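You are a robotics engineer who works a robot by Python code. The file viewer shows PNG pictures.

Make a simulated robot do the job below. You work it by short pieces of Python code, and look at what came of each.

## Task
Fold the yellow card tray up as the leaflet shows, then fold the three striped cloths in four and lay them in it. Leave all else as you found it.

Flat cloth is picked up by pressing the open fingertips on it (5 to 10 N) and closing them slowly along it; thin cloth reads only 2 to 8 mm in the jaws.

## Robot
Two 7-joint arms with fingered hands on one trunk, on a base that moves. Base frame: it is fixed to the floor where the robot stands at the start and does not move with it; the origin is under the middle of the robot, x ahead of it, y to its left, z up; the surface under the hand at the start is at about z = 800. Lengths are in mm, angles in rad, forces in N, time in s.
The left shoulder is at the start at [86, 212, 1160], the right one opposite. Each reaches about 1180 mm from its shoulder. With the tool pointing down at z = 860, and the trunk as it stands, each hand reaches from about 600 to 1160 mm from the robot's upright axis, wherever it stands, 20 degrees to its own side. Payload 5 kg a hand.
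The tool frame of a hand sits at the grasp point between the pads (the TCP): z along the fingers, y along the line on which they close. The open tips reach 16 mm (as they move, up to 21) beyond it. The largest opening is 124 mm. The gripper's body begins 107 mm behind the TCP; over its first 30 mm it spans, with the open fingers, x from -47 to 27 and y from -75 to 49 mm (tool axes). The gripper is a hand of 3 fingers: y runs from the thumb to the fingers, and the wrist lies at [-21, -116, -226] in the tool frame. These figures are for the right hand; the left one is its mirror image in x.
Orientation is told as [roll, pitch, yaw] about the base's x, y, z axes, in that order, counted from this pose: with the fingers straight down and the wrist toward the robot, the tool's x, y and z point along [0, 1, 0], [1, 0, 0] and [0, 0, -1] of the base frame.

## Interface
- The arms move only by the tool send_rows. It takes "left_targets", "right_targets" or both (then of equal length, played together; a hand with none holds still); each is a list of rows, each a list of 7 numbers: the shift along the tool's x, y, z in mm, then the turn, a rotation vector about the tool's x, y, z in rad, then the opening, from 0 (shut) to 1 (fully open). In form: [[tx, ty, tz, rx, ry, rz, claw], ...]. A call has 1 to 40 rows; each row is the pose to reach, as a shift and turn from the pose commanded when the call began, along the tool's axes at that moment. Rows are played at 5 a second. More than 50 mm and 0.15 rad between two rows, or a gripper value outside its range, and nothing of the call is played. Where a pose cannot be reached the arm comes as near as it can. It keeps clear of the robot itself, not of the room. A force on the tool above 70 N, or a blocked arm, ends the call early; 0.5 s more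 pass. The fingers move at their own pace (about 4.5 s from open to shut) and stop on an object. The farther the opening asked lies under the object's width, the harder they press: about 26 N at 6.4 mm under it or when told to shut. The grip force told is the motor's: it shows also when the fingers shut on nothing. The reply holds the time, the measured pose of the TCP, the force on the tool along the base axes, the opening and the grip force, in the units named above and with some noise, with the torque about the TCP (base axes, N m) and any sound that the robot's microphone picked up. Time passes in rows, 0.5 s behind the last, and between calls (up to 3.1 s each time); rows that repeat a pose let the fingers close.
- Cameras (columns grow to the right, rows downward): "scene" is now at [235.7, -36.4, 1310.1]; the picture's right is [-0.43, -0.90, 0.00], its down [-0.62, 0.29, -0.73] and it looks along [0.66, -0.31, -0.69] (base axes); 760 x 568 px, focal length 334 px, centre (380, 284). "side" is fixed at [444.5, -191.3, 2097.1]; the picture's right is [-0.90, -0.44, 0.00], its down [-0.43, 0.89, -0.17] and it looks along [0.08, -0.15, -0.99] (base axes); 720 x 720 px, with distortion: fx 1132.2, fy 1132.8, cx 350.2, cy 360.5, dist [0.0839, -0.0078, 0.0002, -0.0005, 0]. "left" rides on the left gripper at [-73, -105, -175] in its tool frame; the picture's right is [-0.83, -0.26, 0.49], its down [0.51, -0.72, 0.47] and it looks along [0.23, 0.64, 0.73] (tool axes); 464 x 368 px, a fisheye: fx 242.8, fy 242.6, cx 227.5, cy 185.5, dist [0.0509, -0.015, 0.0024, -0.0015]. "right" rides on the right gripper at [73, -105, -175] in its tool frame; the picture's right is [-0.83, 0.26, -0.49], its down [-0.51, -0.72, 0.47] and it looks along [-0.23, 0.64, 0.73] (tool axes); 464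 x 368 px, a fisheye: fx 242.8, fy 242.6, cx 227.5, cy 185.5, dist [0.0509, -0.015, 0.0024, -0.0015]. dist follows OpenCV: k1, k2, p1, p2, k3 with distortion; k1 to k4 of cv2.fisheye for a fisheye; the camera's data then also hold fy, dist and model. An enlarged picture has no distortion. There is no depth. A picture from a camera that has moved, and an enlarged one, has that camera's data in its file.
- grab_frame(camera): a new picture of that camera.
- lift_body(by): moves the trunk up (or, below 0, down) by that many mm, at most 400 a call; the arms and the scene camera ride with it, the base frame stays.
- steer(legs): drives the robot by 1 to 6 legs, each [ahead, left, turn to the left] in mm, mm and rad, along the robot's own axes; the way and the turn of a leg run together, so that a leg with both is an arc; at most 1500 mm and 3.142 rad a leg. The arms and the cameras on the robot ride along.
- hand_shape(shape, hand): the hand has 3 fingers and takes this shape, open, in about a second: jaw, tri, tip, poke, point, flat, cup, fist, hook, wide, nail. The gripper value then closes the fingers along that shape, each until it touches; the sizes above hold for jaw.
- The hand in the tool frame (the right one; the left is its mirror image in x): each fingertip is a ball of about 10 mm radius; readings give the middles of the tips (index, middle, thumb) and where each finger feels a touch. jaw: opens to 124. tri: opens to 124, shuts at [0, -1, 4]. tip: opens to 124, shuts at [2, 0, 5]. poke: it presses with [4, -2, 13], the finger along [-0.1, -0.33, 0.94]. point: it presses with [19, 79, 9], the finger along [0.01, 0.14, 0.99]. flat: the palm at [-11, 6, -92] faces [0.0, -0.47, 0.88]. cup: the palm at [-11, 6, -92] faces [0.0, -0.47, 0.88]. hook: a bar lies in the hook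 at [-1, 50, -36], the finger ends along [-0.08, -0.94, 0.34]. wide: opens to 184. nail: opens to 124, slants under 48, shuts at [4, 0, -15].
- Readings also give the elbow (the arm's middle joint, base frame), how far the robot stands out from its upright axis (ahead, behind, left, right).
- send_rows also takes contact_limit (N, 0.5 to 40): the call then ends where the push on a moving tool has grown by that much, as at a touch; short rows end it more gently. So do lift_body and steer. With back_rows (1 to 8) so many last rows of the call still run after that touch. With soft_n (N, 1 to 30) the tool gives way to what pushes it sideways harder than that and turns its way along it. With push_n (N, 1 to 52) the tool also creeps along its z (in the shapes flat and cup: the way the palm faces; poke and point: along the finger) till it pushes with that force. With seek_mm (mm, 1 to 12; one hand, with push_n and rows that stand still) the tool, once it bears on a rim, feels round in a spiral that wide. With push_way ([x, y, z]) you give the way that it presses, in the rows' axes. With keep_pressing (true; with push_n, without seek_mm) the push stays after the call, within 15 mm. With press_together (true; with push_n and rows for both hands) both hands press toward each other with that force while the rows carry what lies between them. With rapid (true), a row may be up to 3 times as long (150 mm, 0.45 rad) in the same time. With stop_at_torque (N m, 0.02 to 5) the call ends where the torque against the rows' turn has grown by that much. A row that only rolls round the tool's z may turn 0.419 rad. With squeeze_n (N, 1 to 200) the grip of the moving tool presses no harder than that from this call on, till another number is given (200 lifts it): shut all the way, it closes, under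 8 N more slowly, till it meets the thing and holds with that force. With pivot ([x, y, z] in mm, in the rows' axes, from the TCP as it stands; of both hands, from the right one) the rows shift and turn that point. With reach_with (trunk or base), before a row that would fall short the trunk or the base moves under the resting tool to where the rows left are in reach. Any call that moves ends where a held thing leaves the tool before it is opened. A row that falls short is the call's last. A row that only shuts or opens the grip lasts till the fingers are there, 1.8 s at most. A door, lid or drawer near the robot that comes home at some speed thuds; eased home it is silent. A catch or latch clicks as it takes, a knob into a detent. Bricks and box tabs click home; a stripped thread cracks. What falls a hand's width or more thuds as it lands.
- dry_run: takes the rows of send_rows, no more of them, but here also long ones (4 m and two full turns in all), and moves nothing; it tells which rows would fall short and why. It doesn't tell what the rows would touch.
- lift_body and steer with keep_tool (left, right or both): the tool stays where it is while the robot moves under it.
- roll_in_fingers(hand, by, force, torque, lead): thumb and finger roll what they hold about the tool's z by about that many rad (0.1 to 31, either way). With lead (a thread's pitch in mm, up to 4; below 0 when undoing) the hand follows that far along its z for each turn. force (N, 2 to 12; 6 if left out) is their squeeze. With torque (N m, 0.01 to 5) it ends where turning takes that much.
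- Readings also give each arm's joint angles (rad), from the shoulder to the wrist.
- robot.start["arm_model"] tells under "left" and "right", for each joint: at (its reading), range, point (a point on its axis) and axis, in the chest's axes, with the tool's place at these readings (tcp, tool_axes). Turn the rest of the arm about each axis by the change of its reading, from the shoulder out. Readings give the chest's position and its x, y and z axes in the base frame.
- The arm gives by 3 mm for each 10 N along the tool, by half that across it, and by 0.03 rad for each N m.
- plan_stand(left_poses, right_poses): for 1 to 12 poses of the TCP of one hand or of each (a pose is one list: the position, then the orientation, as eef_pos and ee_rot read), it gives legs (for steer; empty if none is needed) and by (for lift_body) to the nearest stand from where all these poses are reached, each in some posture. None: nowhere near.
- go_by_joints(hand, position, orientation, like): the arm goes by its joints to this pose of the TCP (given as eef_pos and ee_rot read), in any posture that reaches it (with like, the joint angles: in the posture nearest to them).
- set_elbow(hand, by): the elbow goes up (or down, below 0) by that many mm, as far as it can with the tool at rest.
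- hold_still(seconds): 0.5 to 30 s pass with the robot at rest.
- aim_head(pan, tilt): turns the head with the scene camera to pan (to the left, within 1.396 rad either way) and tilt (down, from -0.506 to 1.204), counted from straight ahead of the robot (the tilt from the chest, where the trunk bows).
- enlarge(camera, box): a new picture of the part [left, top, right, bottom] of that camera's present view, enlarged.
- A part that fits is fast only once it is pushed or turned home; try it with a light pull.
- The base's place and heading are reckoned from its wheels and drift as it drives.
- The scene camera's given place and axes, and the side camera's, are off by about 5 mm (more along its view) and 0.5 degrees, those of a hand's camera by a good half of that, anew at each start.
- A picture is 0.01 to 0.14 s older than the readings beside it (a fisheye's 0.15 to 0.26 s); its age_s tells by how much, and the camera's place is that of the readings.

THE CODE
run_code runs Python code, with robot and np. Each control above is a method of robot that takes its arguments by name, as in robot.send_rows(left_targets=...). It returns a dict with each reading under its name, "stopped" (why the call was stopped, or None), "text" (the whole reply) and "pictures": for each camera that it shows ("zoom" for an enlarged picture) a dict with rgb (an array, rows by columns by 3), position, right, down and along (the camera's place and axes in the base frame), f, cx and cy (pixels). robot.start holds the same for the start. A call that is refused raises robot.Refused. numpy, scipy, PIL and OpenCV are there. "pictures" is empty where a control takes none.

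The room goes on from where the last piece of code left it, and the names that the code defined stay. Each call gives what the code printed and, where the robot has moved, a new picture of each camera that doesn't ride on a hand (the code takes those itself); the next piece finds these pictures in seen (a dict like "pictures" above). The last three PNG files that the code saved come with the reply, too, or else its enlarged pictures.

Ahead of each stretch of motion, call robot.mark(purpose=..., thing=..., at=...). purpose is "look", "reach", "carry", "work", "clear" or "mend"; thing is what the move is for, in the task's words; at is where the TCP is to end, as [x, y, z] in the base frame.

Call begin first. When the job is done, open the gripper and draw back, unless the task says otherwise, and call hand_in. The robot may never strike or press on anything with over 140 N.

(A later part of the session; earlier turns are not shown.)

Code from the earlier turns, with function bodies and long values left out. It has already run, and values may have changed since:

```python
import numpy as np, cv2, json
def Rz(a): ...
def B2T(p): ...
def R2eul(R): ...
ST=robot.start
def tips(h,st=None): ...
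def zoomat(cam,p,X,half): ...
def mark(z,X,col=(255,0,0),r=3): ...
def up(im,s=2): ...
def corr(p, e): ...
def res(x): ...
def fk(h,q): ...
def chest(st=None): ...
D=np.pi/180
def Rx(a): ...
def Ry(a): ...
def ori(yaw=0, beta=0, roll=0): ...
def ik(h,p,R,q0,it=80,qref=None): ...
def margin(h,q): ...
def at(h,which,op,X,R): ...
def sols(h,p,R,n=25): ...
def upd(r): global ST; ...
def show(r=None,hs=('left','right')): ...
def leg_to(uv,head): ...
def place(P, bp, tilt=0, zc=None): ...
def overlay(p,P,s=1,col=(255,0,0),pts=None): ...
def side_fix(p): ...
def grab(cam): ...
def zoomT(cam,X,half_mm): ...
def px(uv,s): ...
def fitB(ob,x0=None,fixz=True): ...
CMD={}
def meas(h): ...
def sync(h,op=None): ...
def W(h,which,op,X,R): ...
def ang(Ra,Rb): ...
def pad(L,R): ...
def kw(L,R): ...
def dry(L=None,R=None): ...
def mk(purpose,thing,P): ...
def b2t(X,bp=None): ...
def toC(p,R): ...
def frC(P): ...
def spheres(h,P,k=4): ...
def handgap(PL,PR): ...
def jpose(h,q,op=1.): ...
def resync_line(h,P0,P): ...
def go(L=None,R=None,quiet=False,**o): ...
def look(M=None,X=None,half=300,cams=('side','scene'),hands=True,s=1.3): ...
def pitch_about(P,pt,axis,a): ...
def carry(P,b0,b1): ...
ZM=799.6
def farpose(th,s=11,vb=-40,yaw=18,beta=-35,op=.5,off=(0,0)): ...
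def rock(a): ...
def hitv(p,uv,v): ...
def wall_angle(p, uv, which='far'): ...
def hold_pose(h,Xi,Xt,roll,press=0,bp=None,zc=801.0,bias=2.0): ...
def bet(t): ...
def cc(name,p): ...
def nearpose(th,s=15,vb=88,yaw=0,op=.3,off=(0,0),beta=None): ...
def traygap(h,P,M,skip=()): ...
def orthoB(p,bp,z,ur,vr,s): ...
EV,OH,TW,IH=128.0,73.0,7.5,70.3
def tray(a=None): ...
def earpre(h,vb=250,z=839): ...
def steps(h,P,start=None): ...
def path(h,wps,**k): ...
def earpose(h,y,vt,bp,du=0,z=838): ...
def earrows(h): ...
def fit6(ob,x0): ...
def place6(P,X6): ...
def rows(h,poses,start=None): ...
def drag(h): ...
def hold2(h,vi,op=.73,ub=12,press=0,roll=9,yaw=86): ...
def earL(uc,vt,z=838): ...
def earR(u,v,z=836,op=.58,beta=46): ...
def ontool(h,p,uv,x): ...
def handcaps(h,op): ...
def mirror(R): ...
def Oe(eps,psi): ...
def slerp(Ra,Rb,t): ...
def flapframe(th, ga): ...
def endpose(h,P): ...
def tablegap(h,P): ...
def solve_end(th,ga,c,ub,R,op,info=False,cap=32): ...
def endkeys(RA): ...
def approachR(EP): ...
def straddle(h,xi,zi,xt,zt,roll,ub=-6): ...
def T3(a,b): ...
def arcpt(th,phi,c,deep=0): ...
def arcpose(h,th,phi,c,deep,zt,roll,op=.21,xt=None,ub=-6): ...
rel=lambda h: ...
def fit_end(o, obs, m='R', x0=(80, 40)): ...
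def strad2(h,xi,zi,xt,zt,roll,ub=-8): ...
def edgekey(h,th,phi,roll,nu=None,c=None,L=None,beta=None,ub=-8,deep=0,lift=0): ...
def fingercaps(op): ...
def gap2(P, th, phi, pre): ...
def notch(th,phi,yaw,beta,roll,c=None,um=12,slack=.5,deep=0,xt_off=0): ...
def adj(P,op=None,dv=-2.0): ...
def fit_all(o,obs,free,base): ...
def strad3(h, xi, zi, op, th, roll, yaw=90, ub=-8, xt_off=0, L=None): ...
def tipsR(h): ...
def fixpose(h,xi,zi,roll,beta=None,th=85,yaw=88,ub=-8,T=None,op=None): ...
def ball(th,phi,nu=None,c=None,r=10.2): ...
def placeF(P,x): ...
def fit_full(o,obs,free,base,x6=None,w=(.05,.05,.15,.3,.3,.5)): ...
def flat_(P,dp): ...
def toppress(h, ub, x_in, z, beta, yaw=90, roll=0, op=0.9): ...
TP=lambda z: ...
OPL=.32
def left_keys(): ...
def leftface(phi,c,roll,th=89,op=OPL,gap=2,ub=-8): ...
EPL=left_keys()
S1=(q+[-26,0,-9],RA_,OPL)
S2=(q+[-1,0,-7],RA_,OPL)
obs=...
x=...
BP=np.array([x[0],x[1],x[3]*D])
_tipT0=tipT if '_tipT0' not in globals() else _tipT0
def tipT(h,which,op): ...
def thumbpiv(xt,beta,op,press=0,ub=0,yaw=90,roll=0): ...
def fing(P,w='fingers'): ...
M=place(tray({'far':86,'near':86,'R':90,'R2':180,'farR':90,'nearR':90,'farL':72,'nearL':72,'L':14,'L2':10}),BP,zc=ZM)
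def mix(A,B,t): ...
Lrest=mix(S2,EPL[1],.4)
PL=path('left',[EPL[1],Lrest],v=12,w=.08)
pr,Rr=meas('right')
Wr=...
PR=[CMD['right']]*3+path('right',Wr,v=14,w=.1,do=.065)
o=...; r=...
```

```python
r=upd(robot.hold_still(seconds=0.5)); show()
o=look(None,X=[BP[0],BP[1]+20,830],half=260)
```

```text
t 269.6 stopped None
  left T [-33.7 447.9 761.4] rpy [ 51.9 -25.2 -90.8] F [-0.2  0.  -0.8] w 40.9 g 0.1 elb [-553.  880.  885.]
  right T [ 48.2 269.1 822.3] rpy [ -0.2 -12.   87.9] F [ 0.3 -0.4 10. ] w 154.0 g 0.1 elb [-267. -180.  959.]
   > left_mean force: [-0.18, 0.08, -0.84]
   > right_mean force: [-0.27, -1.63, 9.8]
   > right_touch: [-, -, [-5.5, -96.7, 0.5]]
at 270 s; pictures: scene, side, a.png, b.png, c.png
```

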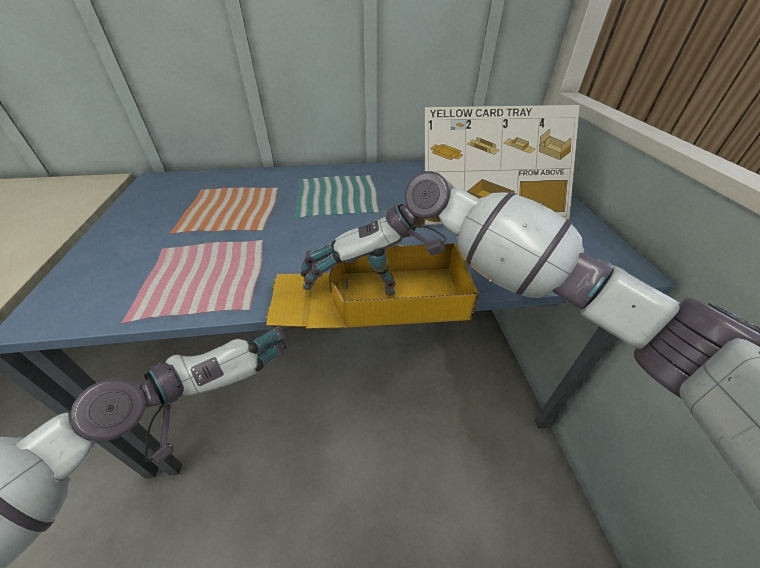

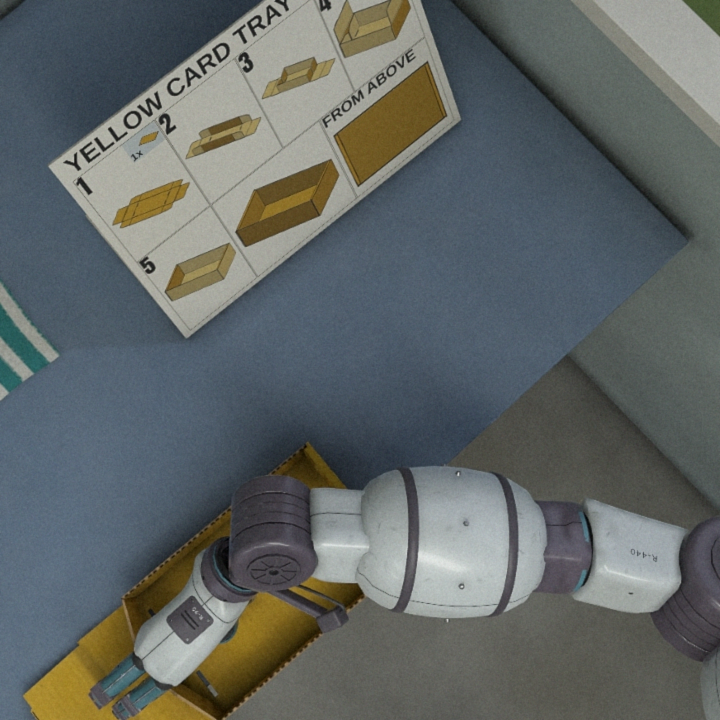

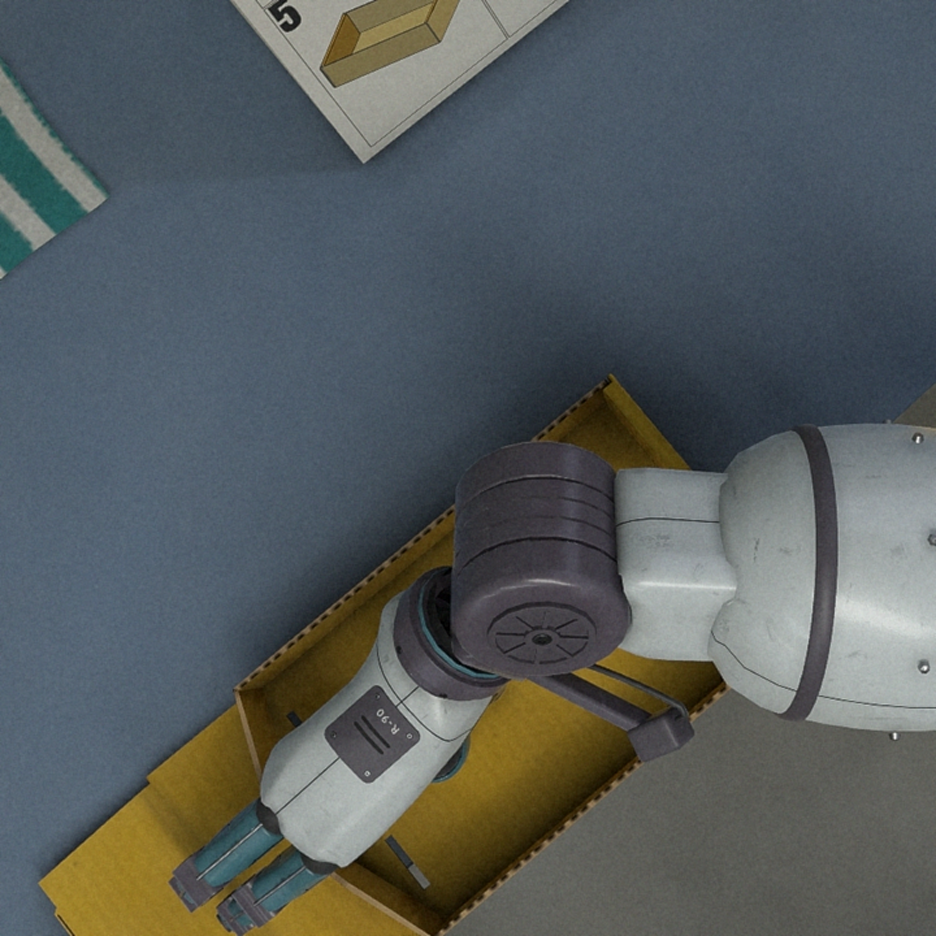

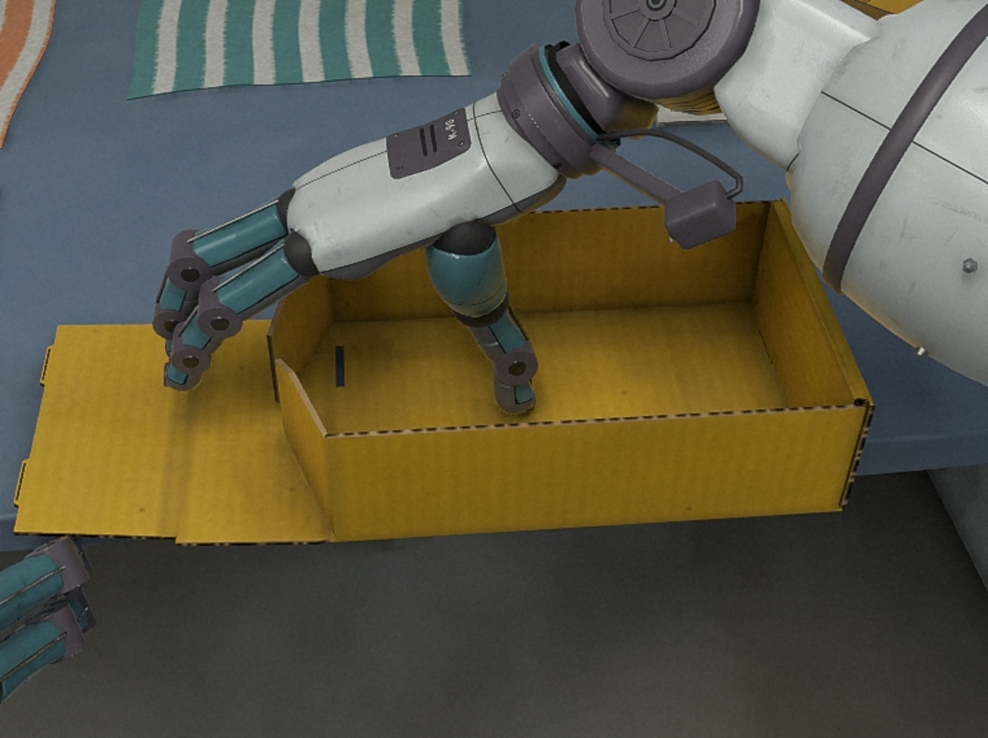

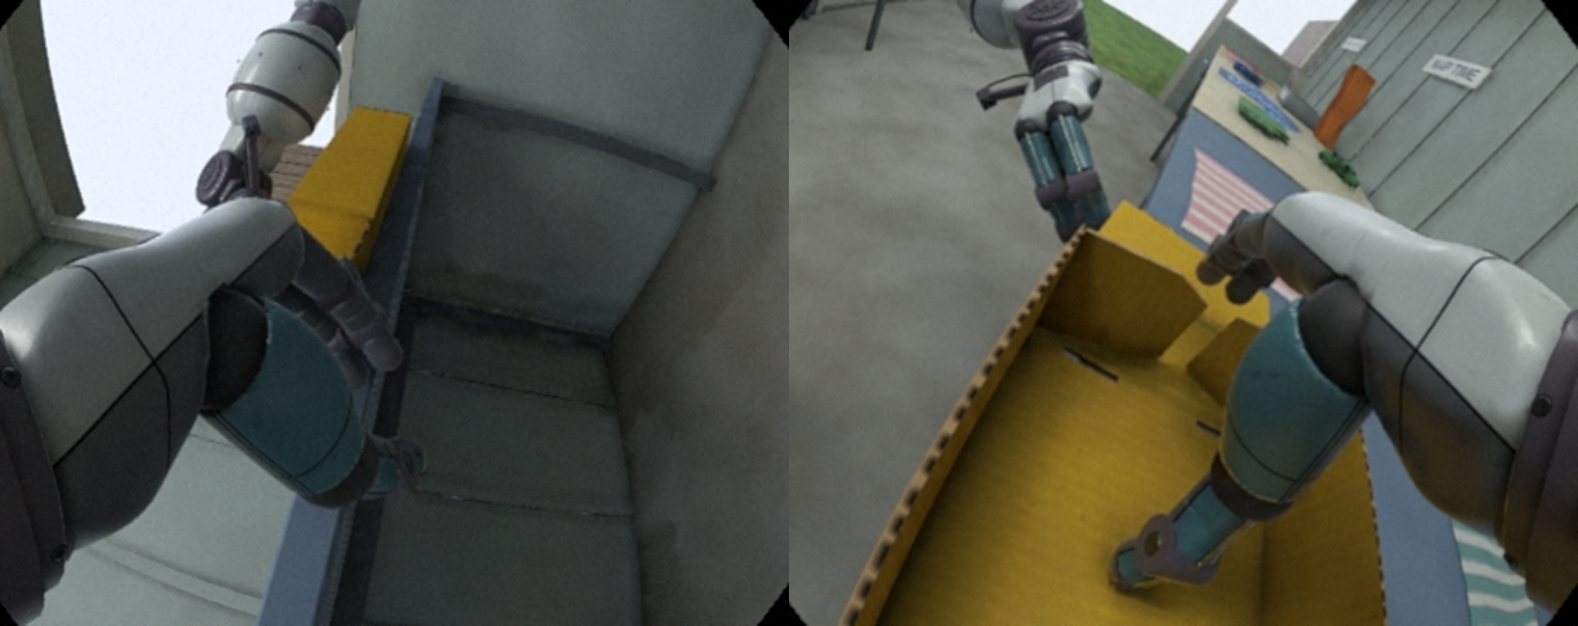

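```python
obs=[('side','R',1,(611,375),1.3),('side','far',1,(235,690),1.3),('side','near',1,(443,934),1.3),('scene','near',0,(335,540),1.3),('scene','near',1,(326,435),1.3),('scene','Lin',2,(15,532),1.3),('scene','Lin',1,(58,326),1.3),('scene','L',2,(177,541),1.3),('side','L',1,(147,779),1.3),('side','Lin',1,(40,883),1.3),('side','Lslot-1',2,(424,889),1.3),('scene','R',3,(846,507),1.3),('scene','R',2,(872,405),1.3),('scene','nearL',3,(279,361),1.3),('scene','farL',3,(269,337),1.3)]
x=fit_full(o,obs,['far','near','L','L2','farL','nearL'],{'R':90,'R2':180,'far':86,'near':86,'L':3,'L2':3,'farL':72,'nearL':72},w=(.02,.02,1,.3,3,3))
BP=np.array([x[0],x[1],x[3]*D])
relL=lambda h:np.array([(Rz(-BP[2])@(t-[BP[0],BP[1],ZM])*[1,-1,1]+[0,128,0]).round(1) for t in B2T(tips(h))])
print(ST['right_fingertips']); print(relL('right')); print(relL('left'))
```

```text
{'u': 40.6, 'v': 152.7, 'z': 0.7, 'yaw': -1.7, 'pitch': 0.1, 'roll': 0.2, 'far': 89.9, 'near': 89.5, 'L': 6.7, 'L2': -2.7, 'farL': 66.8, 'nearL': 71.0} [-1.3 -0.7  0.6  0.9 -4.4  3.   1.3 -0.2  1.   0.5  0.4 -0.   0.2 -0.1  1.7 -0.3  1.3 -1.1  0.4  0.9  1.4 -0.8 -2.   1.   0.3  0.5 -0.1 -0.3  0.2
 -0.9 -0.1 -0.4  0.7  0.1  0.3  0.5]
[[7.8, 86.0, -5.9], [-13.9, 87.1, -5.4], [0.2, -87.0, -6.9]]
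[[ -3.1 -71.5  46.3]
 [ 18.6 -72.5  46.1]
 [  3.4  98.   11.4]]
[[ -83.9 -135.3  -34. ]
 [ -68.2 -143.3  -17.5]
 [ -81.7 -192.4  -53. ]]
at 270 s; pictures: none, as the robot has not moved
```

```python
EPL=left_keys(); q,RA_,_=EPL[0]; S2=(q+[-1,0,-7],RA_,OPL)
PL=path('left',[mix(S2,EPL[1],.05)],v=8)
H0=thumbpiv(117,13,1.08,press=-12,ub=-2); print(fing(H0,'index'),fing(H0,'middle'))
pr,Rr=meas('right')
PR=path('right',[(pr+[0,-2,16],Rr,1.24),H0],v=8,do=.04); PR+=[PR[-1]]*2
mk('mend','left ears of the tray',PR); r=go(L=PL,R=PR)
print(ST['right_fingertips']); print(relL('right')); print(relL('left'))
M=place(tray({'far':89,'near':89,'R':90,'R2':180,'farR':90,'nearR':90,'farL':70,'nearL':72,'L':4,'L2':0}),BP,zc=ZM)
o=look({k:M[k] for k in ('L','Lin','far','near')},X=[BP[0],BP[1]+130,830],half=170)
```

```text
[-10.7 -32.4  56.7] [ 13.5 -33.5  56.9]
t 273.0 stopped None
  left T [-31.7 431.2 749.9] rpy [ 52.  -25.1 -91.9] F [-0.1 -0.2 -0.7] w 40.9 g 0.0 elb [-547.  868.  871.]
  right T [ 41.9 239.7 842.6] rpy [  0.1 -13.   87.9] F [-0.5  0.1  0. ] w 132.8 g 0.0 elb [-280. -203.  967.]
   > left_mean force: [-0.16, 0.07, -0.72]
   > right_mean force: [-0.21, 0.33, -0.11]
   > left joints allow a turn about the tool's z of: [4.189, -4.189]
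   > right joints allow a turn about the tool's z of: [3.316, -2.443]
[[8.0, 76.8, 1.6], [-14.9, 77.2, 1.4], [0.1, -77.2, 0.0]]
[[ -8.8 -34.3  58.7]
 [ 14.1 -34.5  59. ]
 [ -1.9 116.2  25.6]]
[[ -81.9 -118.6  -45.6]
 [ -66.1 -126.3  -29.1]
 [ -78.6 -175.7  -64.4]]
at 273 s; pictures: scene, side, a.png, b.png, c.png
```

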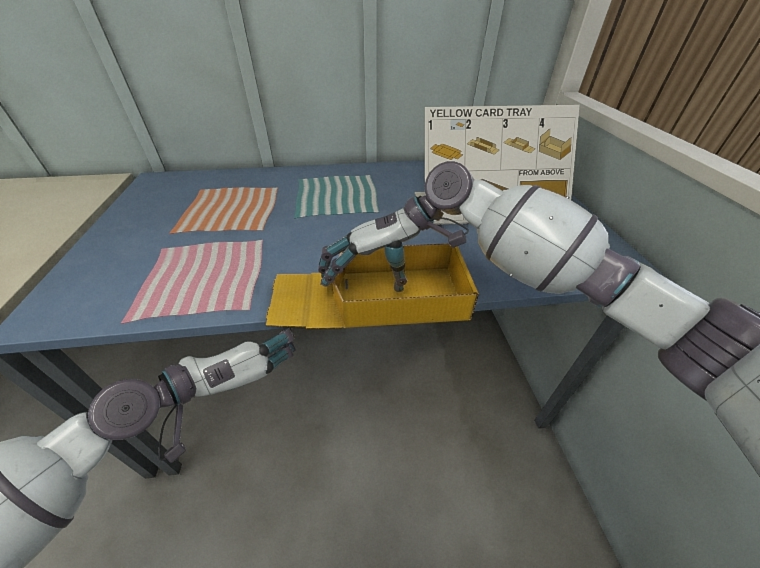

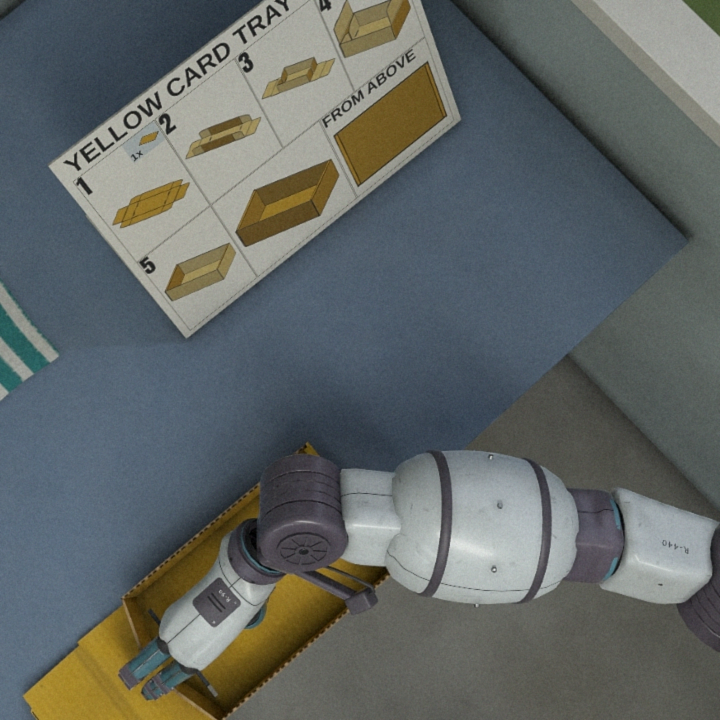

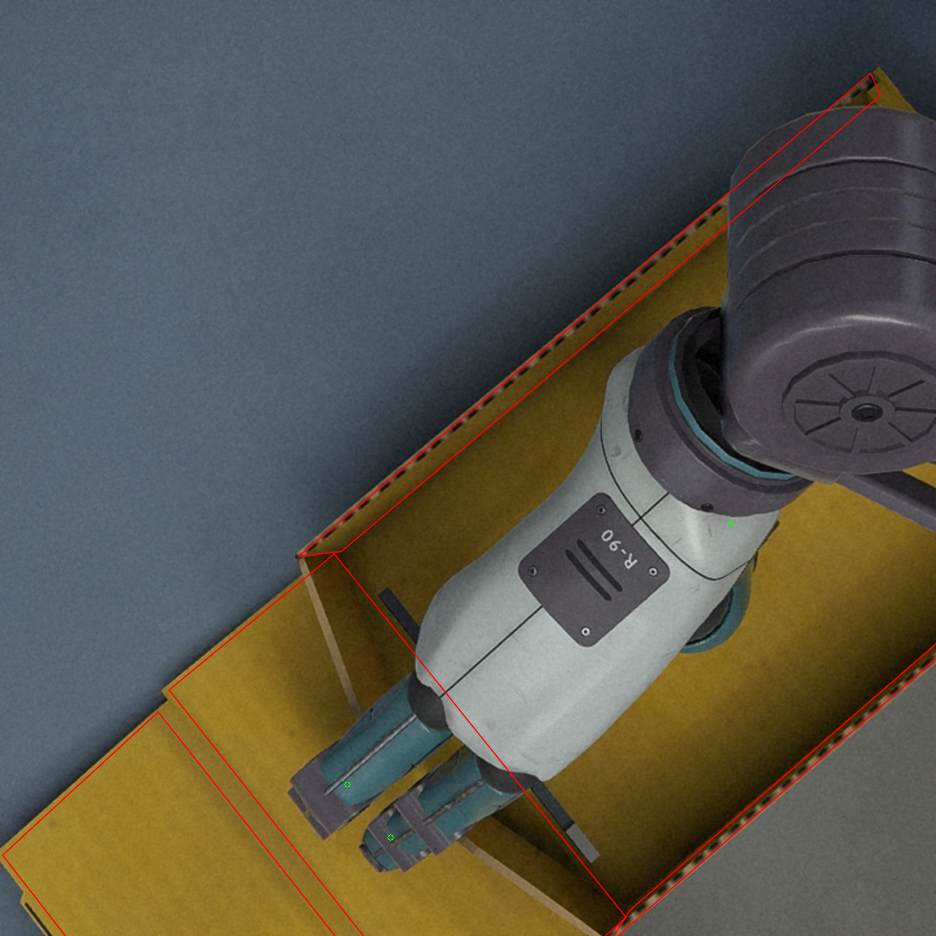

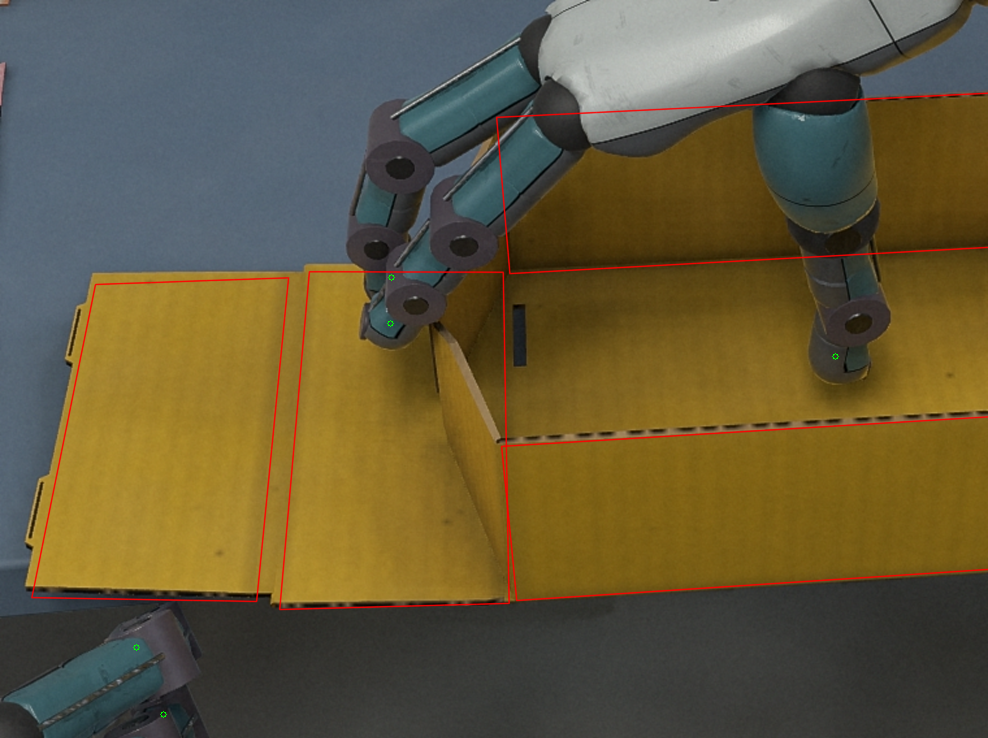

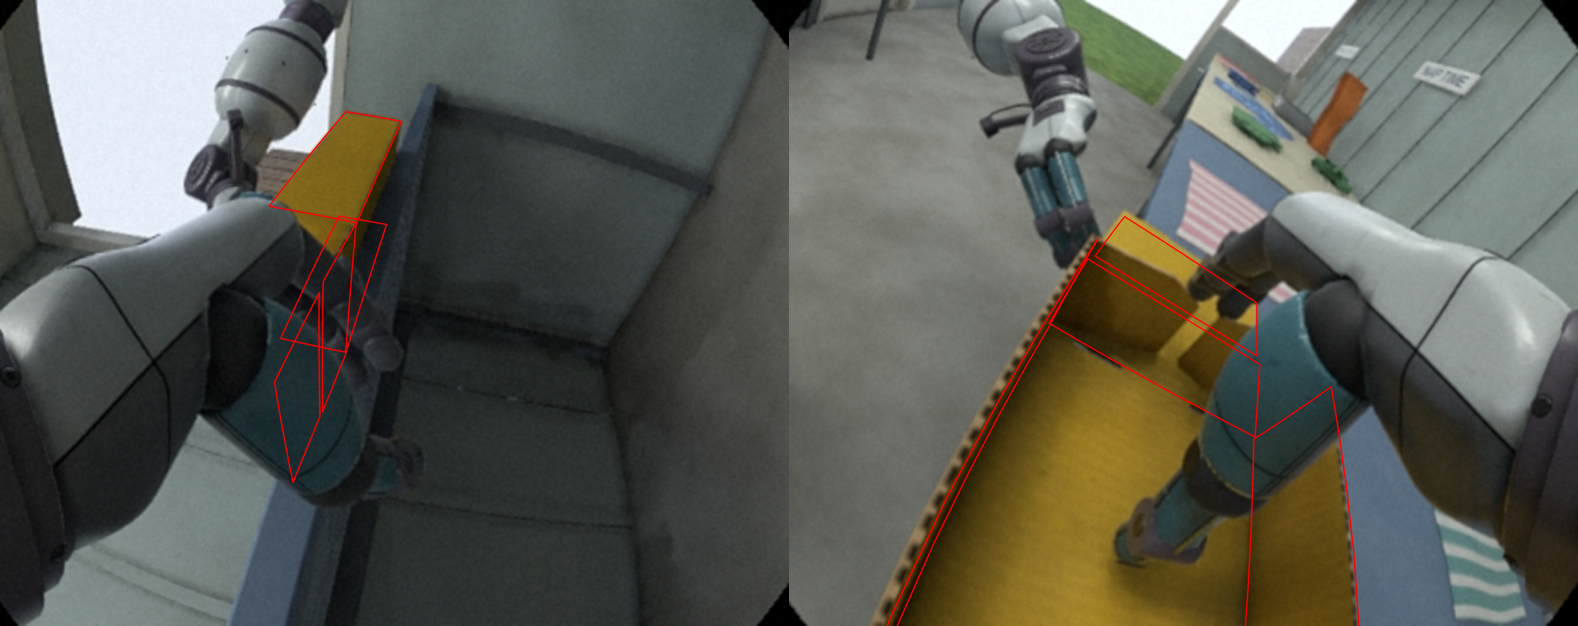

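```python
H1=thumbpiv(117,14.5,1.08,press=11,ub=-2); H2=thumbpiv(117,17,.93,press=11,ub=-2); print(fing(H1),fing(H2))
PR=path('right',[H1],v=6)+path('right',[H2],n=6,start=H1); PR+=[PR[-1]]*2
mk('work','left ears of the tray',PR); r=go(R=PR)
print(ST['right_fingertips']); print(relL('right'))
M=place(tray({'far':89,'near':89,'R':90,'R2':180,'farR':90,'nearR':90,'farL':87,'nearL':87,'L':4,'L2':0}),BP,zc=ZM)
o=look({k:M[k] for k in ('L','Lin','farL','nearL')},X=[BP[0],BP[1]+130,830],half=170)
```

```text
[  1.5 -32.   37.7] [  1.5 -12.4  38.7]
t 276.3 stopped None
  left T [-32.5 431.8 750.2] rpy [ 52.  -25.2 -91.9] F [-0.3 -0.1 -0.7] w 40.9 g 0.1 elb [-547.  868.  871.]
  right T [ 40.9 229.6 831.4] rpy [  0.  -15.6  88.1] F [ 0.3  4.9 15.2] w 118.9 g 0.8 elb [-292. -209.  954.]
   > left_mean force: [-0.24, 0.0, -0.72]
   > right_mean force: [2.27, 4.96, 16.56]
   > right_touch: [-, -, [5.0, -84.9, 8.4]]
   > right joints allow a turn about the tool's z of: [3.491, -2.269]
[[8.4, 67.2, 4.7], [-14.3, 66.7, 4.6], [0.0, -73.7, 0.8]]
[[-10.1 -14.9  45.3]
 [ 12.6 -14.4  45.3]
 [ -2.2 121.8  11.2]]
at 278 s; pictures: scene, side, a.png, b.png, c.png
```

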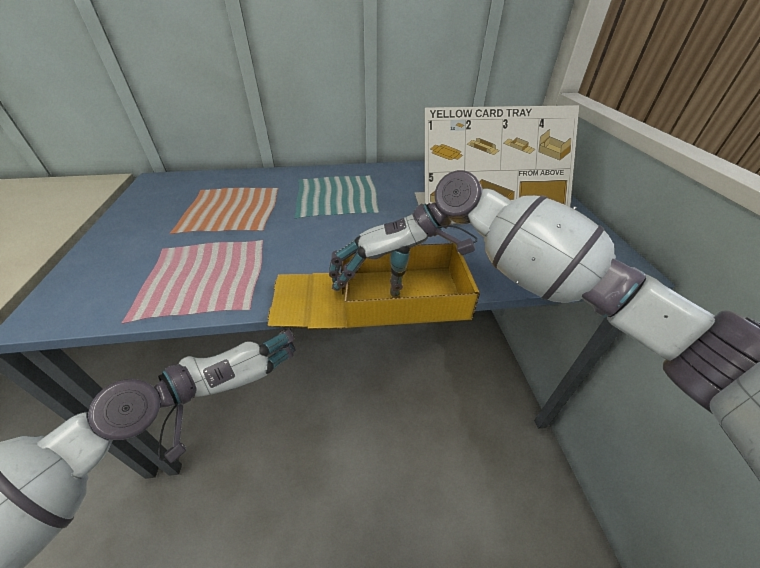

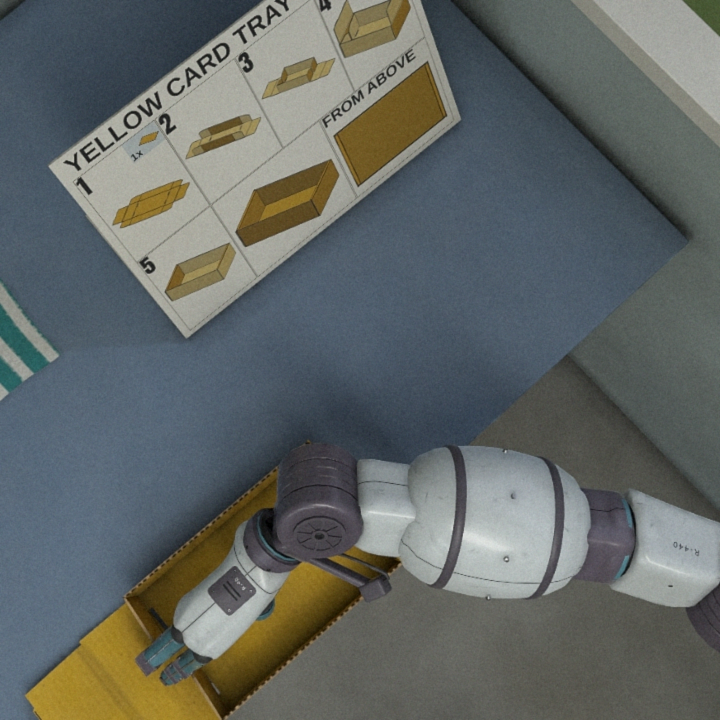

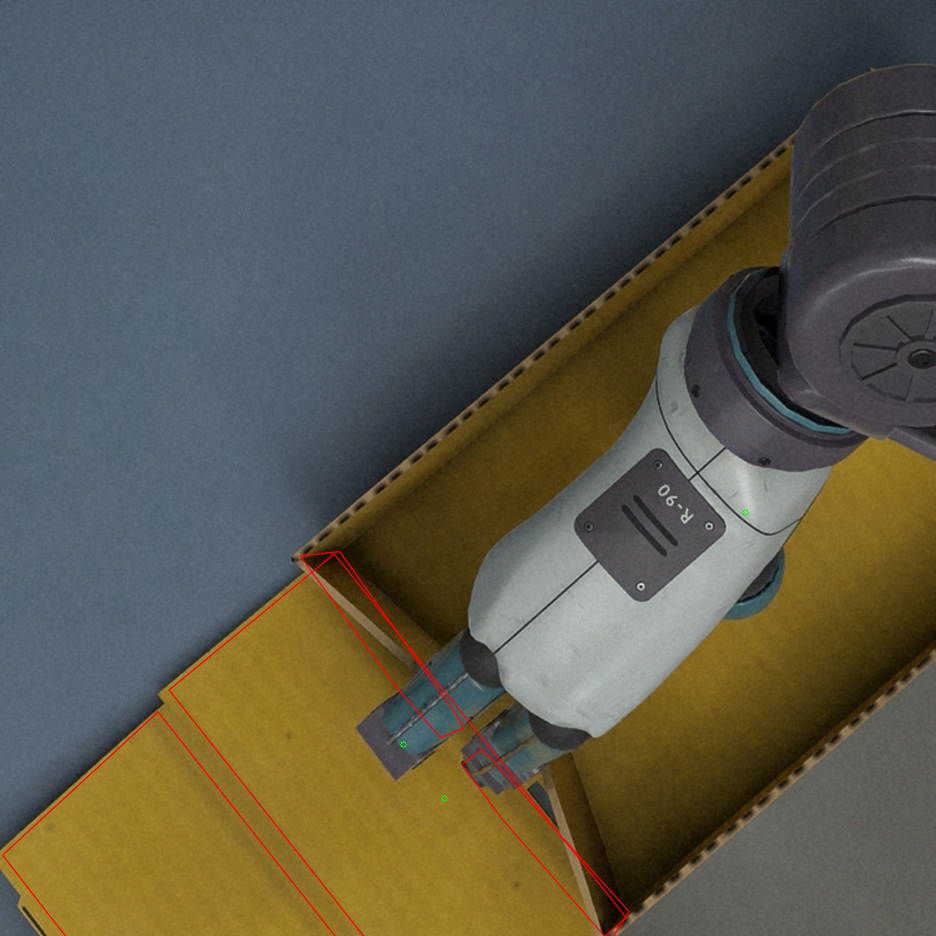

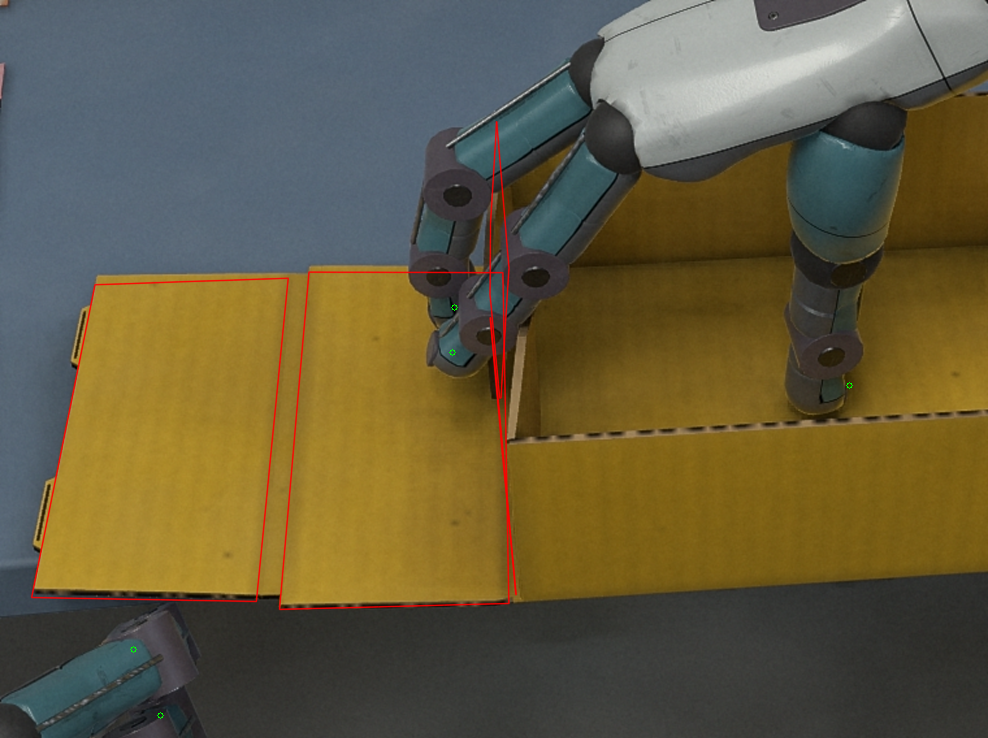

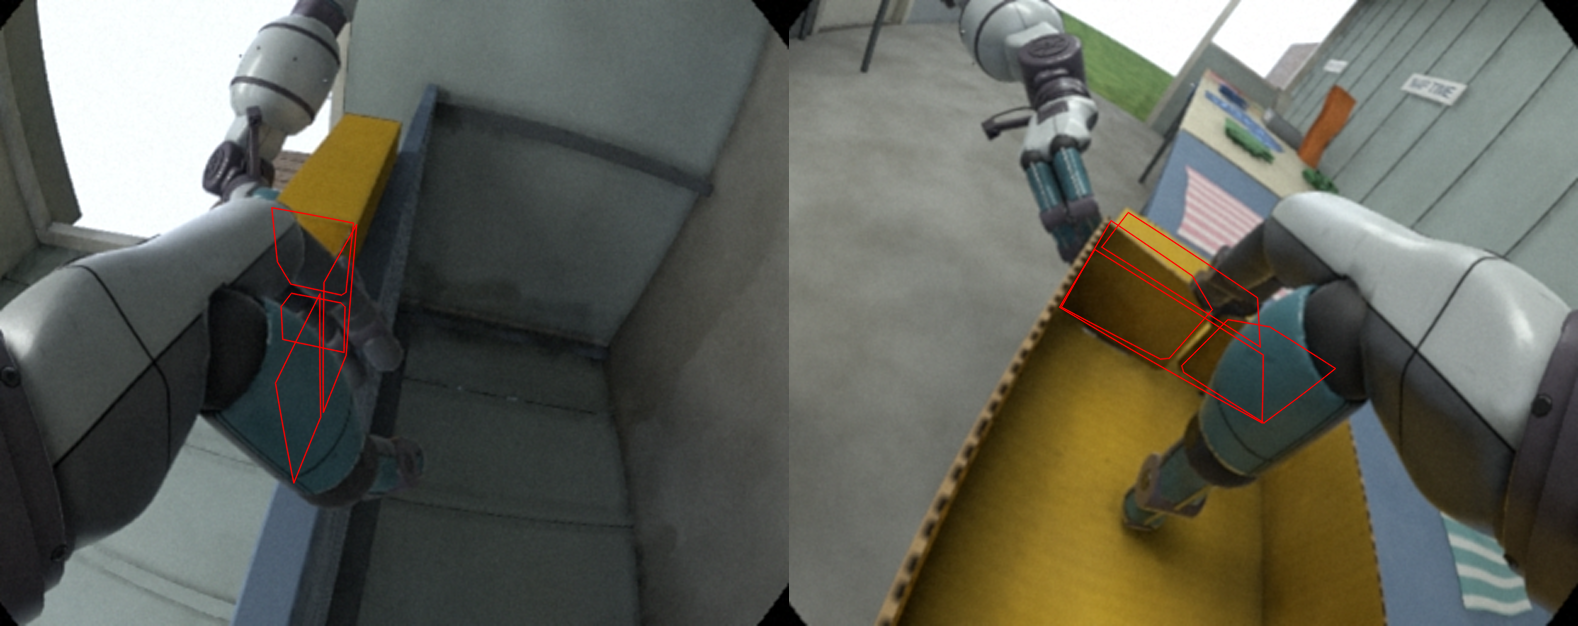

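```python
BP=BP+[0,-1.5,0]
EPL=left_keys()
PL=path('left',EPL[1:4],v=13,w=.08); print(len(PL))
mk('work','left end wall of the tray',PL); r=go(L=PL)
print(relL('left')); print(relL('right'),ST['right_fingertips'])
M=place(tray({'far':88,'near':88,'R':90,'R2':180,'farR':90,'nearR':90,'farL':95,'nearL':95,'L':40,'L2':5}),BP,zc=ZM)
o=look({k:M[k] for k in ('L','Lin','far','near')},X=[BP[0],BP[1]+130,850],half=170)
```

```text
9
t 280.4 stopped None
  left T [-26.4 423.3 838.8] rpy [ 45.5 -31.2 -92.9] F [-1.4  0.7 -1.4] w 41.8 g 0.0 elb [-517.  883.  902.]
  right T [ 40.9 227.4 832.8] rpy [  0.  -15.3  88. ] F [ 0.   0.7 17.1] w 108.7 g 1.0 elb [-292. -209.  956.]
   > left_touch: [-, [22.0, 61.9, -18.7], -]
   > right_touch: [[14.5, 41.3, -15.5], -, [3.0, -69.3, 13.4]]
   > left joints allow a turn about the tool's z of: [4.189, -0.349]
[[ -78.  -113.2   46.6]
 [ -61.1 -120.5   62.5]
 [ -72.8 -167.6   21.5]]
[[-10.5  -6.4  41. ]
 [ 13.   -9.4  44. ]
 [ -1.2 110.1  13.9]] [[8.8, 58.1, 7.8], [-14.7, 61.9, 5.7], [-1.0, -61.3, 3.2]]
at 280 s; pictures: scene, side, a.png, b.png, c.png
```

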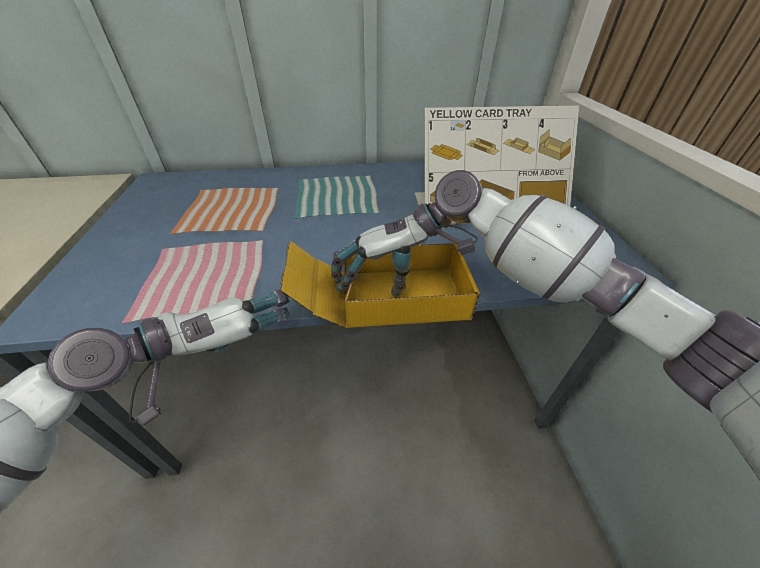

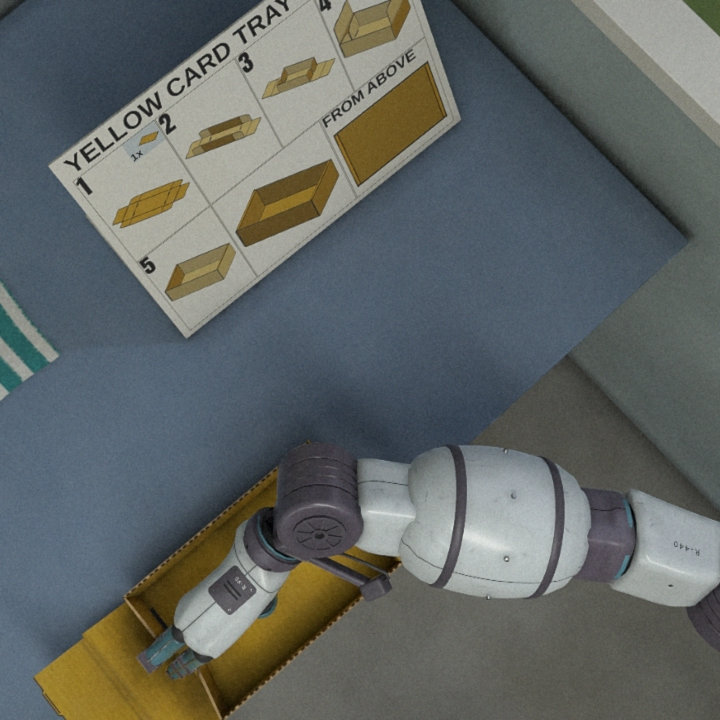

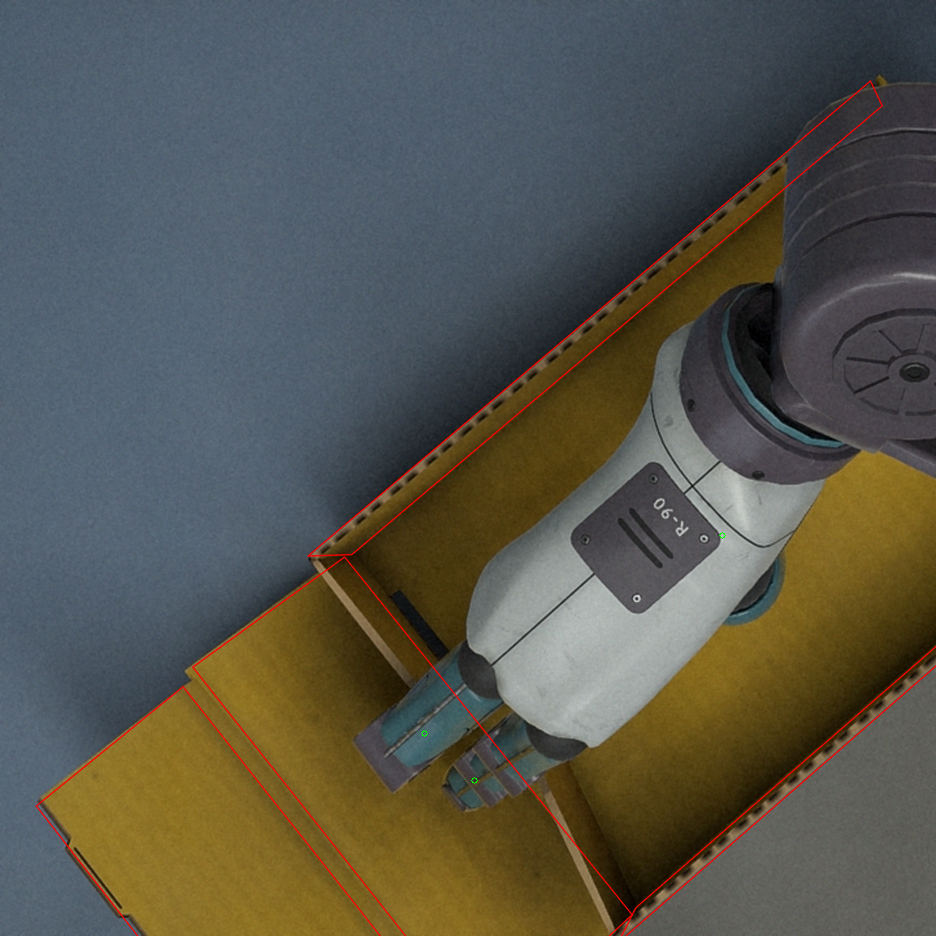

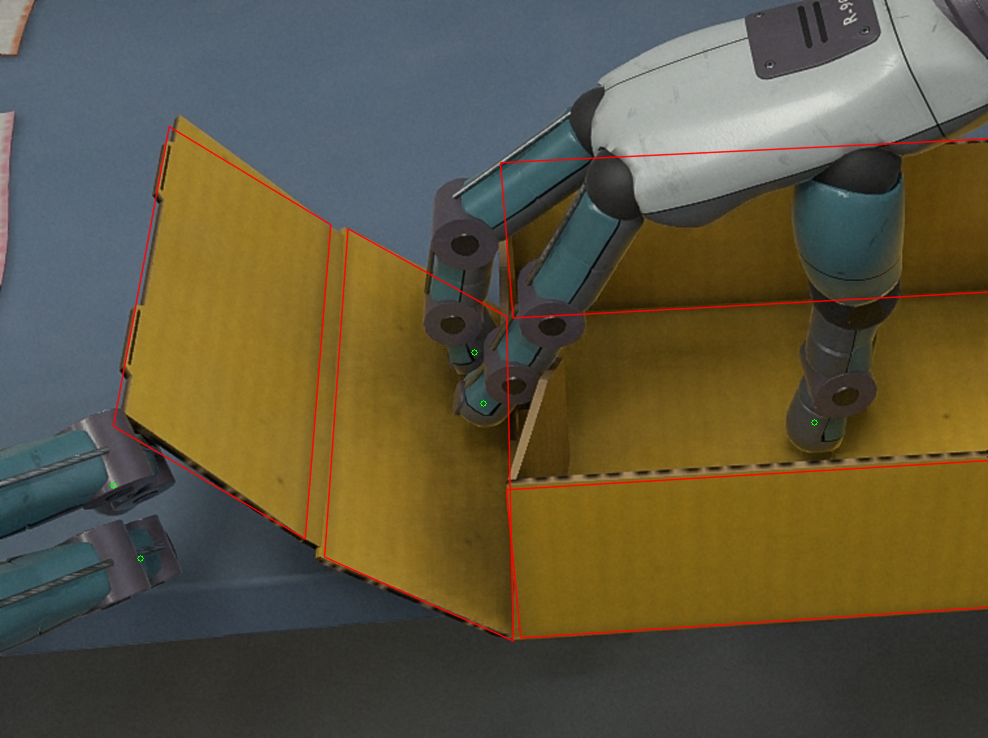

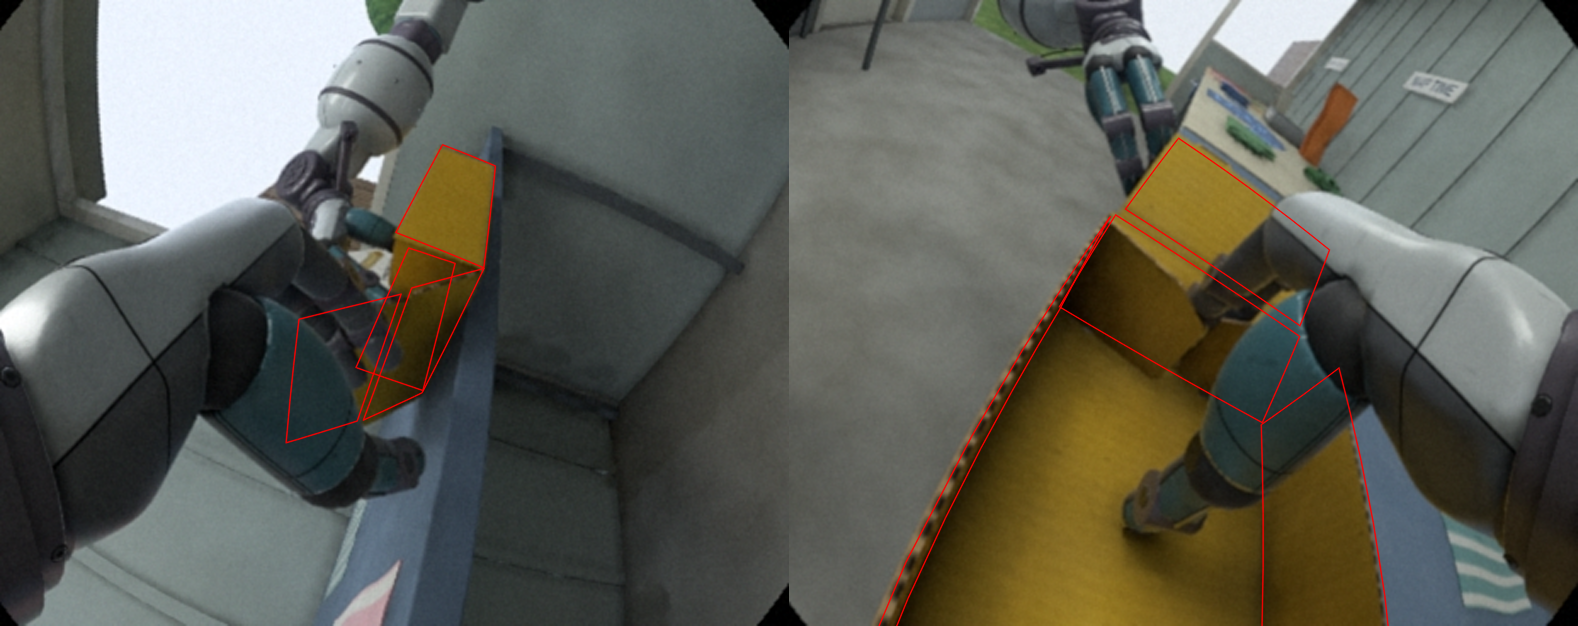

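```python
F=[leftface(157,34,-26,ub=-13),leftface(180,34,-21,ub=-10),leftface(200,38,-17),leftface(215,43,-13)]
F.append(strad3('left',*ball(89,228,c=48,r=10),OPL,89,-10,xt_off=3))
for xt,b,op in ((113,34,.15),(113,37,.04),(116,37,.04),(116,40,.04)):
    P=thumbpiv(xt,b,op,press=2,ub=-2)
    gs=[traygap('right',P,place(tray({'far':88,'near':88,'R':90,'R2':180,'L':89,'L2':ph-89,'farL':90,'nearL':90,'farR':90,'nearR':90}),BP,zc=ZM),skip=('floor',)) for ph in (157,180,200,215,228)]
    print(xt,b,op,fing(P),gs,[float(handgap(f,P)[0]) for f in F])
```

```text
index 29.809889696691954 102.68932276261947 beta 47.9 thumb [ -5.7 -14.1  61.4] op 0.32
index 37.982793812327174 89.33826011507301 beta 34.2 thumb [ -2.3 -14.   59.1] op 0.32
index 44.30238188419756 74.68400729651822 beta 17.6 thumb [ -0.  -14.1  60.1] op 0.32
index 46.880959980808406 60.85680419139466 beta 4.0 thumb [  0.2 -13.2  59.8] op 0.32
index 45.99696827541999 47.427125993881354 beta 3.6 thumb [  0.4 -14.1  46.4] op 0.32
113 34 0.15 [ 1.5 79.7 30.4] [(-2.3, 'wrist', 'R'), (-8.7, 'middle1', 'Lin'), (-9.9, 'middle1', 'Lin'), (-2.3, 'wrist', 'R'), (-2.3, 'wrist', 'R')] [32.4, 19.0, -1.9, -15.7, -18.7]
113 37 0.04 [ 1.5 91.6 24. ] [(-12.6, 'wrist', 'Rtop'), (-12.6, 'wrist', 'Rtop'), (-12.6, 'wrist', 'Rtop'), (-12.6, 'wrist', 'Rtop'), (-12.6, 'wrist', 'Rtop')] [42.7, 30.8, 9.9, -4.4, -9.0]
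116 37 0.04 [ 1.5 94.6 24. ] [(-11.7, 'wrist', 'R'), (-11.7, 'wrist', 'R'), (-11.7, 'wrist', 'R'), (-11.7, 'wrist', 'R'), (-11.7, 'wrist', 'R')] [45.3, 33.7, 12.6, -1.7, -6.2]
116 40 0.04 [ 1.5 95.4 25.1] [(-16.8, 'wrist', 'R'), (-16.8, 'wrist', 'R'), (-16.8, 'wrist', 'R'), (-16.8, 'wrist', 'R'), (-16.8, 'wrist', 'R')] [48.4, 37.0, 15.9, 1.8, -3.1]
at 280 s; pictures: none, as the robot has not moved
```

```python
Ms=[place(tray({'far':88,'near':88,'R':90,'R2':180,'L':89,'L2':ph-89,'farL':90,'nearL':90,'farR':90,'nearR':90}),BP,zc=ZM) for ph in (157,190,215)]
Ms=[{k:m[k] for k in (('far','near','R','Lin') if i==0 else ('Lin',))} for i,m in enumerate(Ms)]
F2=F+[strad3('left',18,42,.05,90,-8)]
res=[]; Rnow=CMD['right'][1]
for yaw in (70,55,40,25):
  for b in (15,25,35):
    for ro in (-15,0,15,30):
      for op in (.1,.35,.6,.88):
        P=thumbpiv(113,b,op,press=2,ub=-2,yaw=yaw,roll=ro)
        hg=min(handgap(f,P)[0] for f in F2[2:])
        if hg<14: continue
        tg=min(traygap('right',P,m)[0] for m in Ms)
        if tg<8: continue
        res.append((round(ang(P[1],Rnow)/D),yaw,b,ro,op,float(hg),tg))
for a in sorted(res)[:25]: print(a)
```

```text
index 18 42 beta 5.1 thumb [ 0.4 -9.2 42. ] op 0.05
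at 280 s; pictures: none, as the robot has not moved
```

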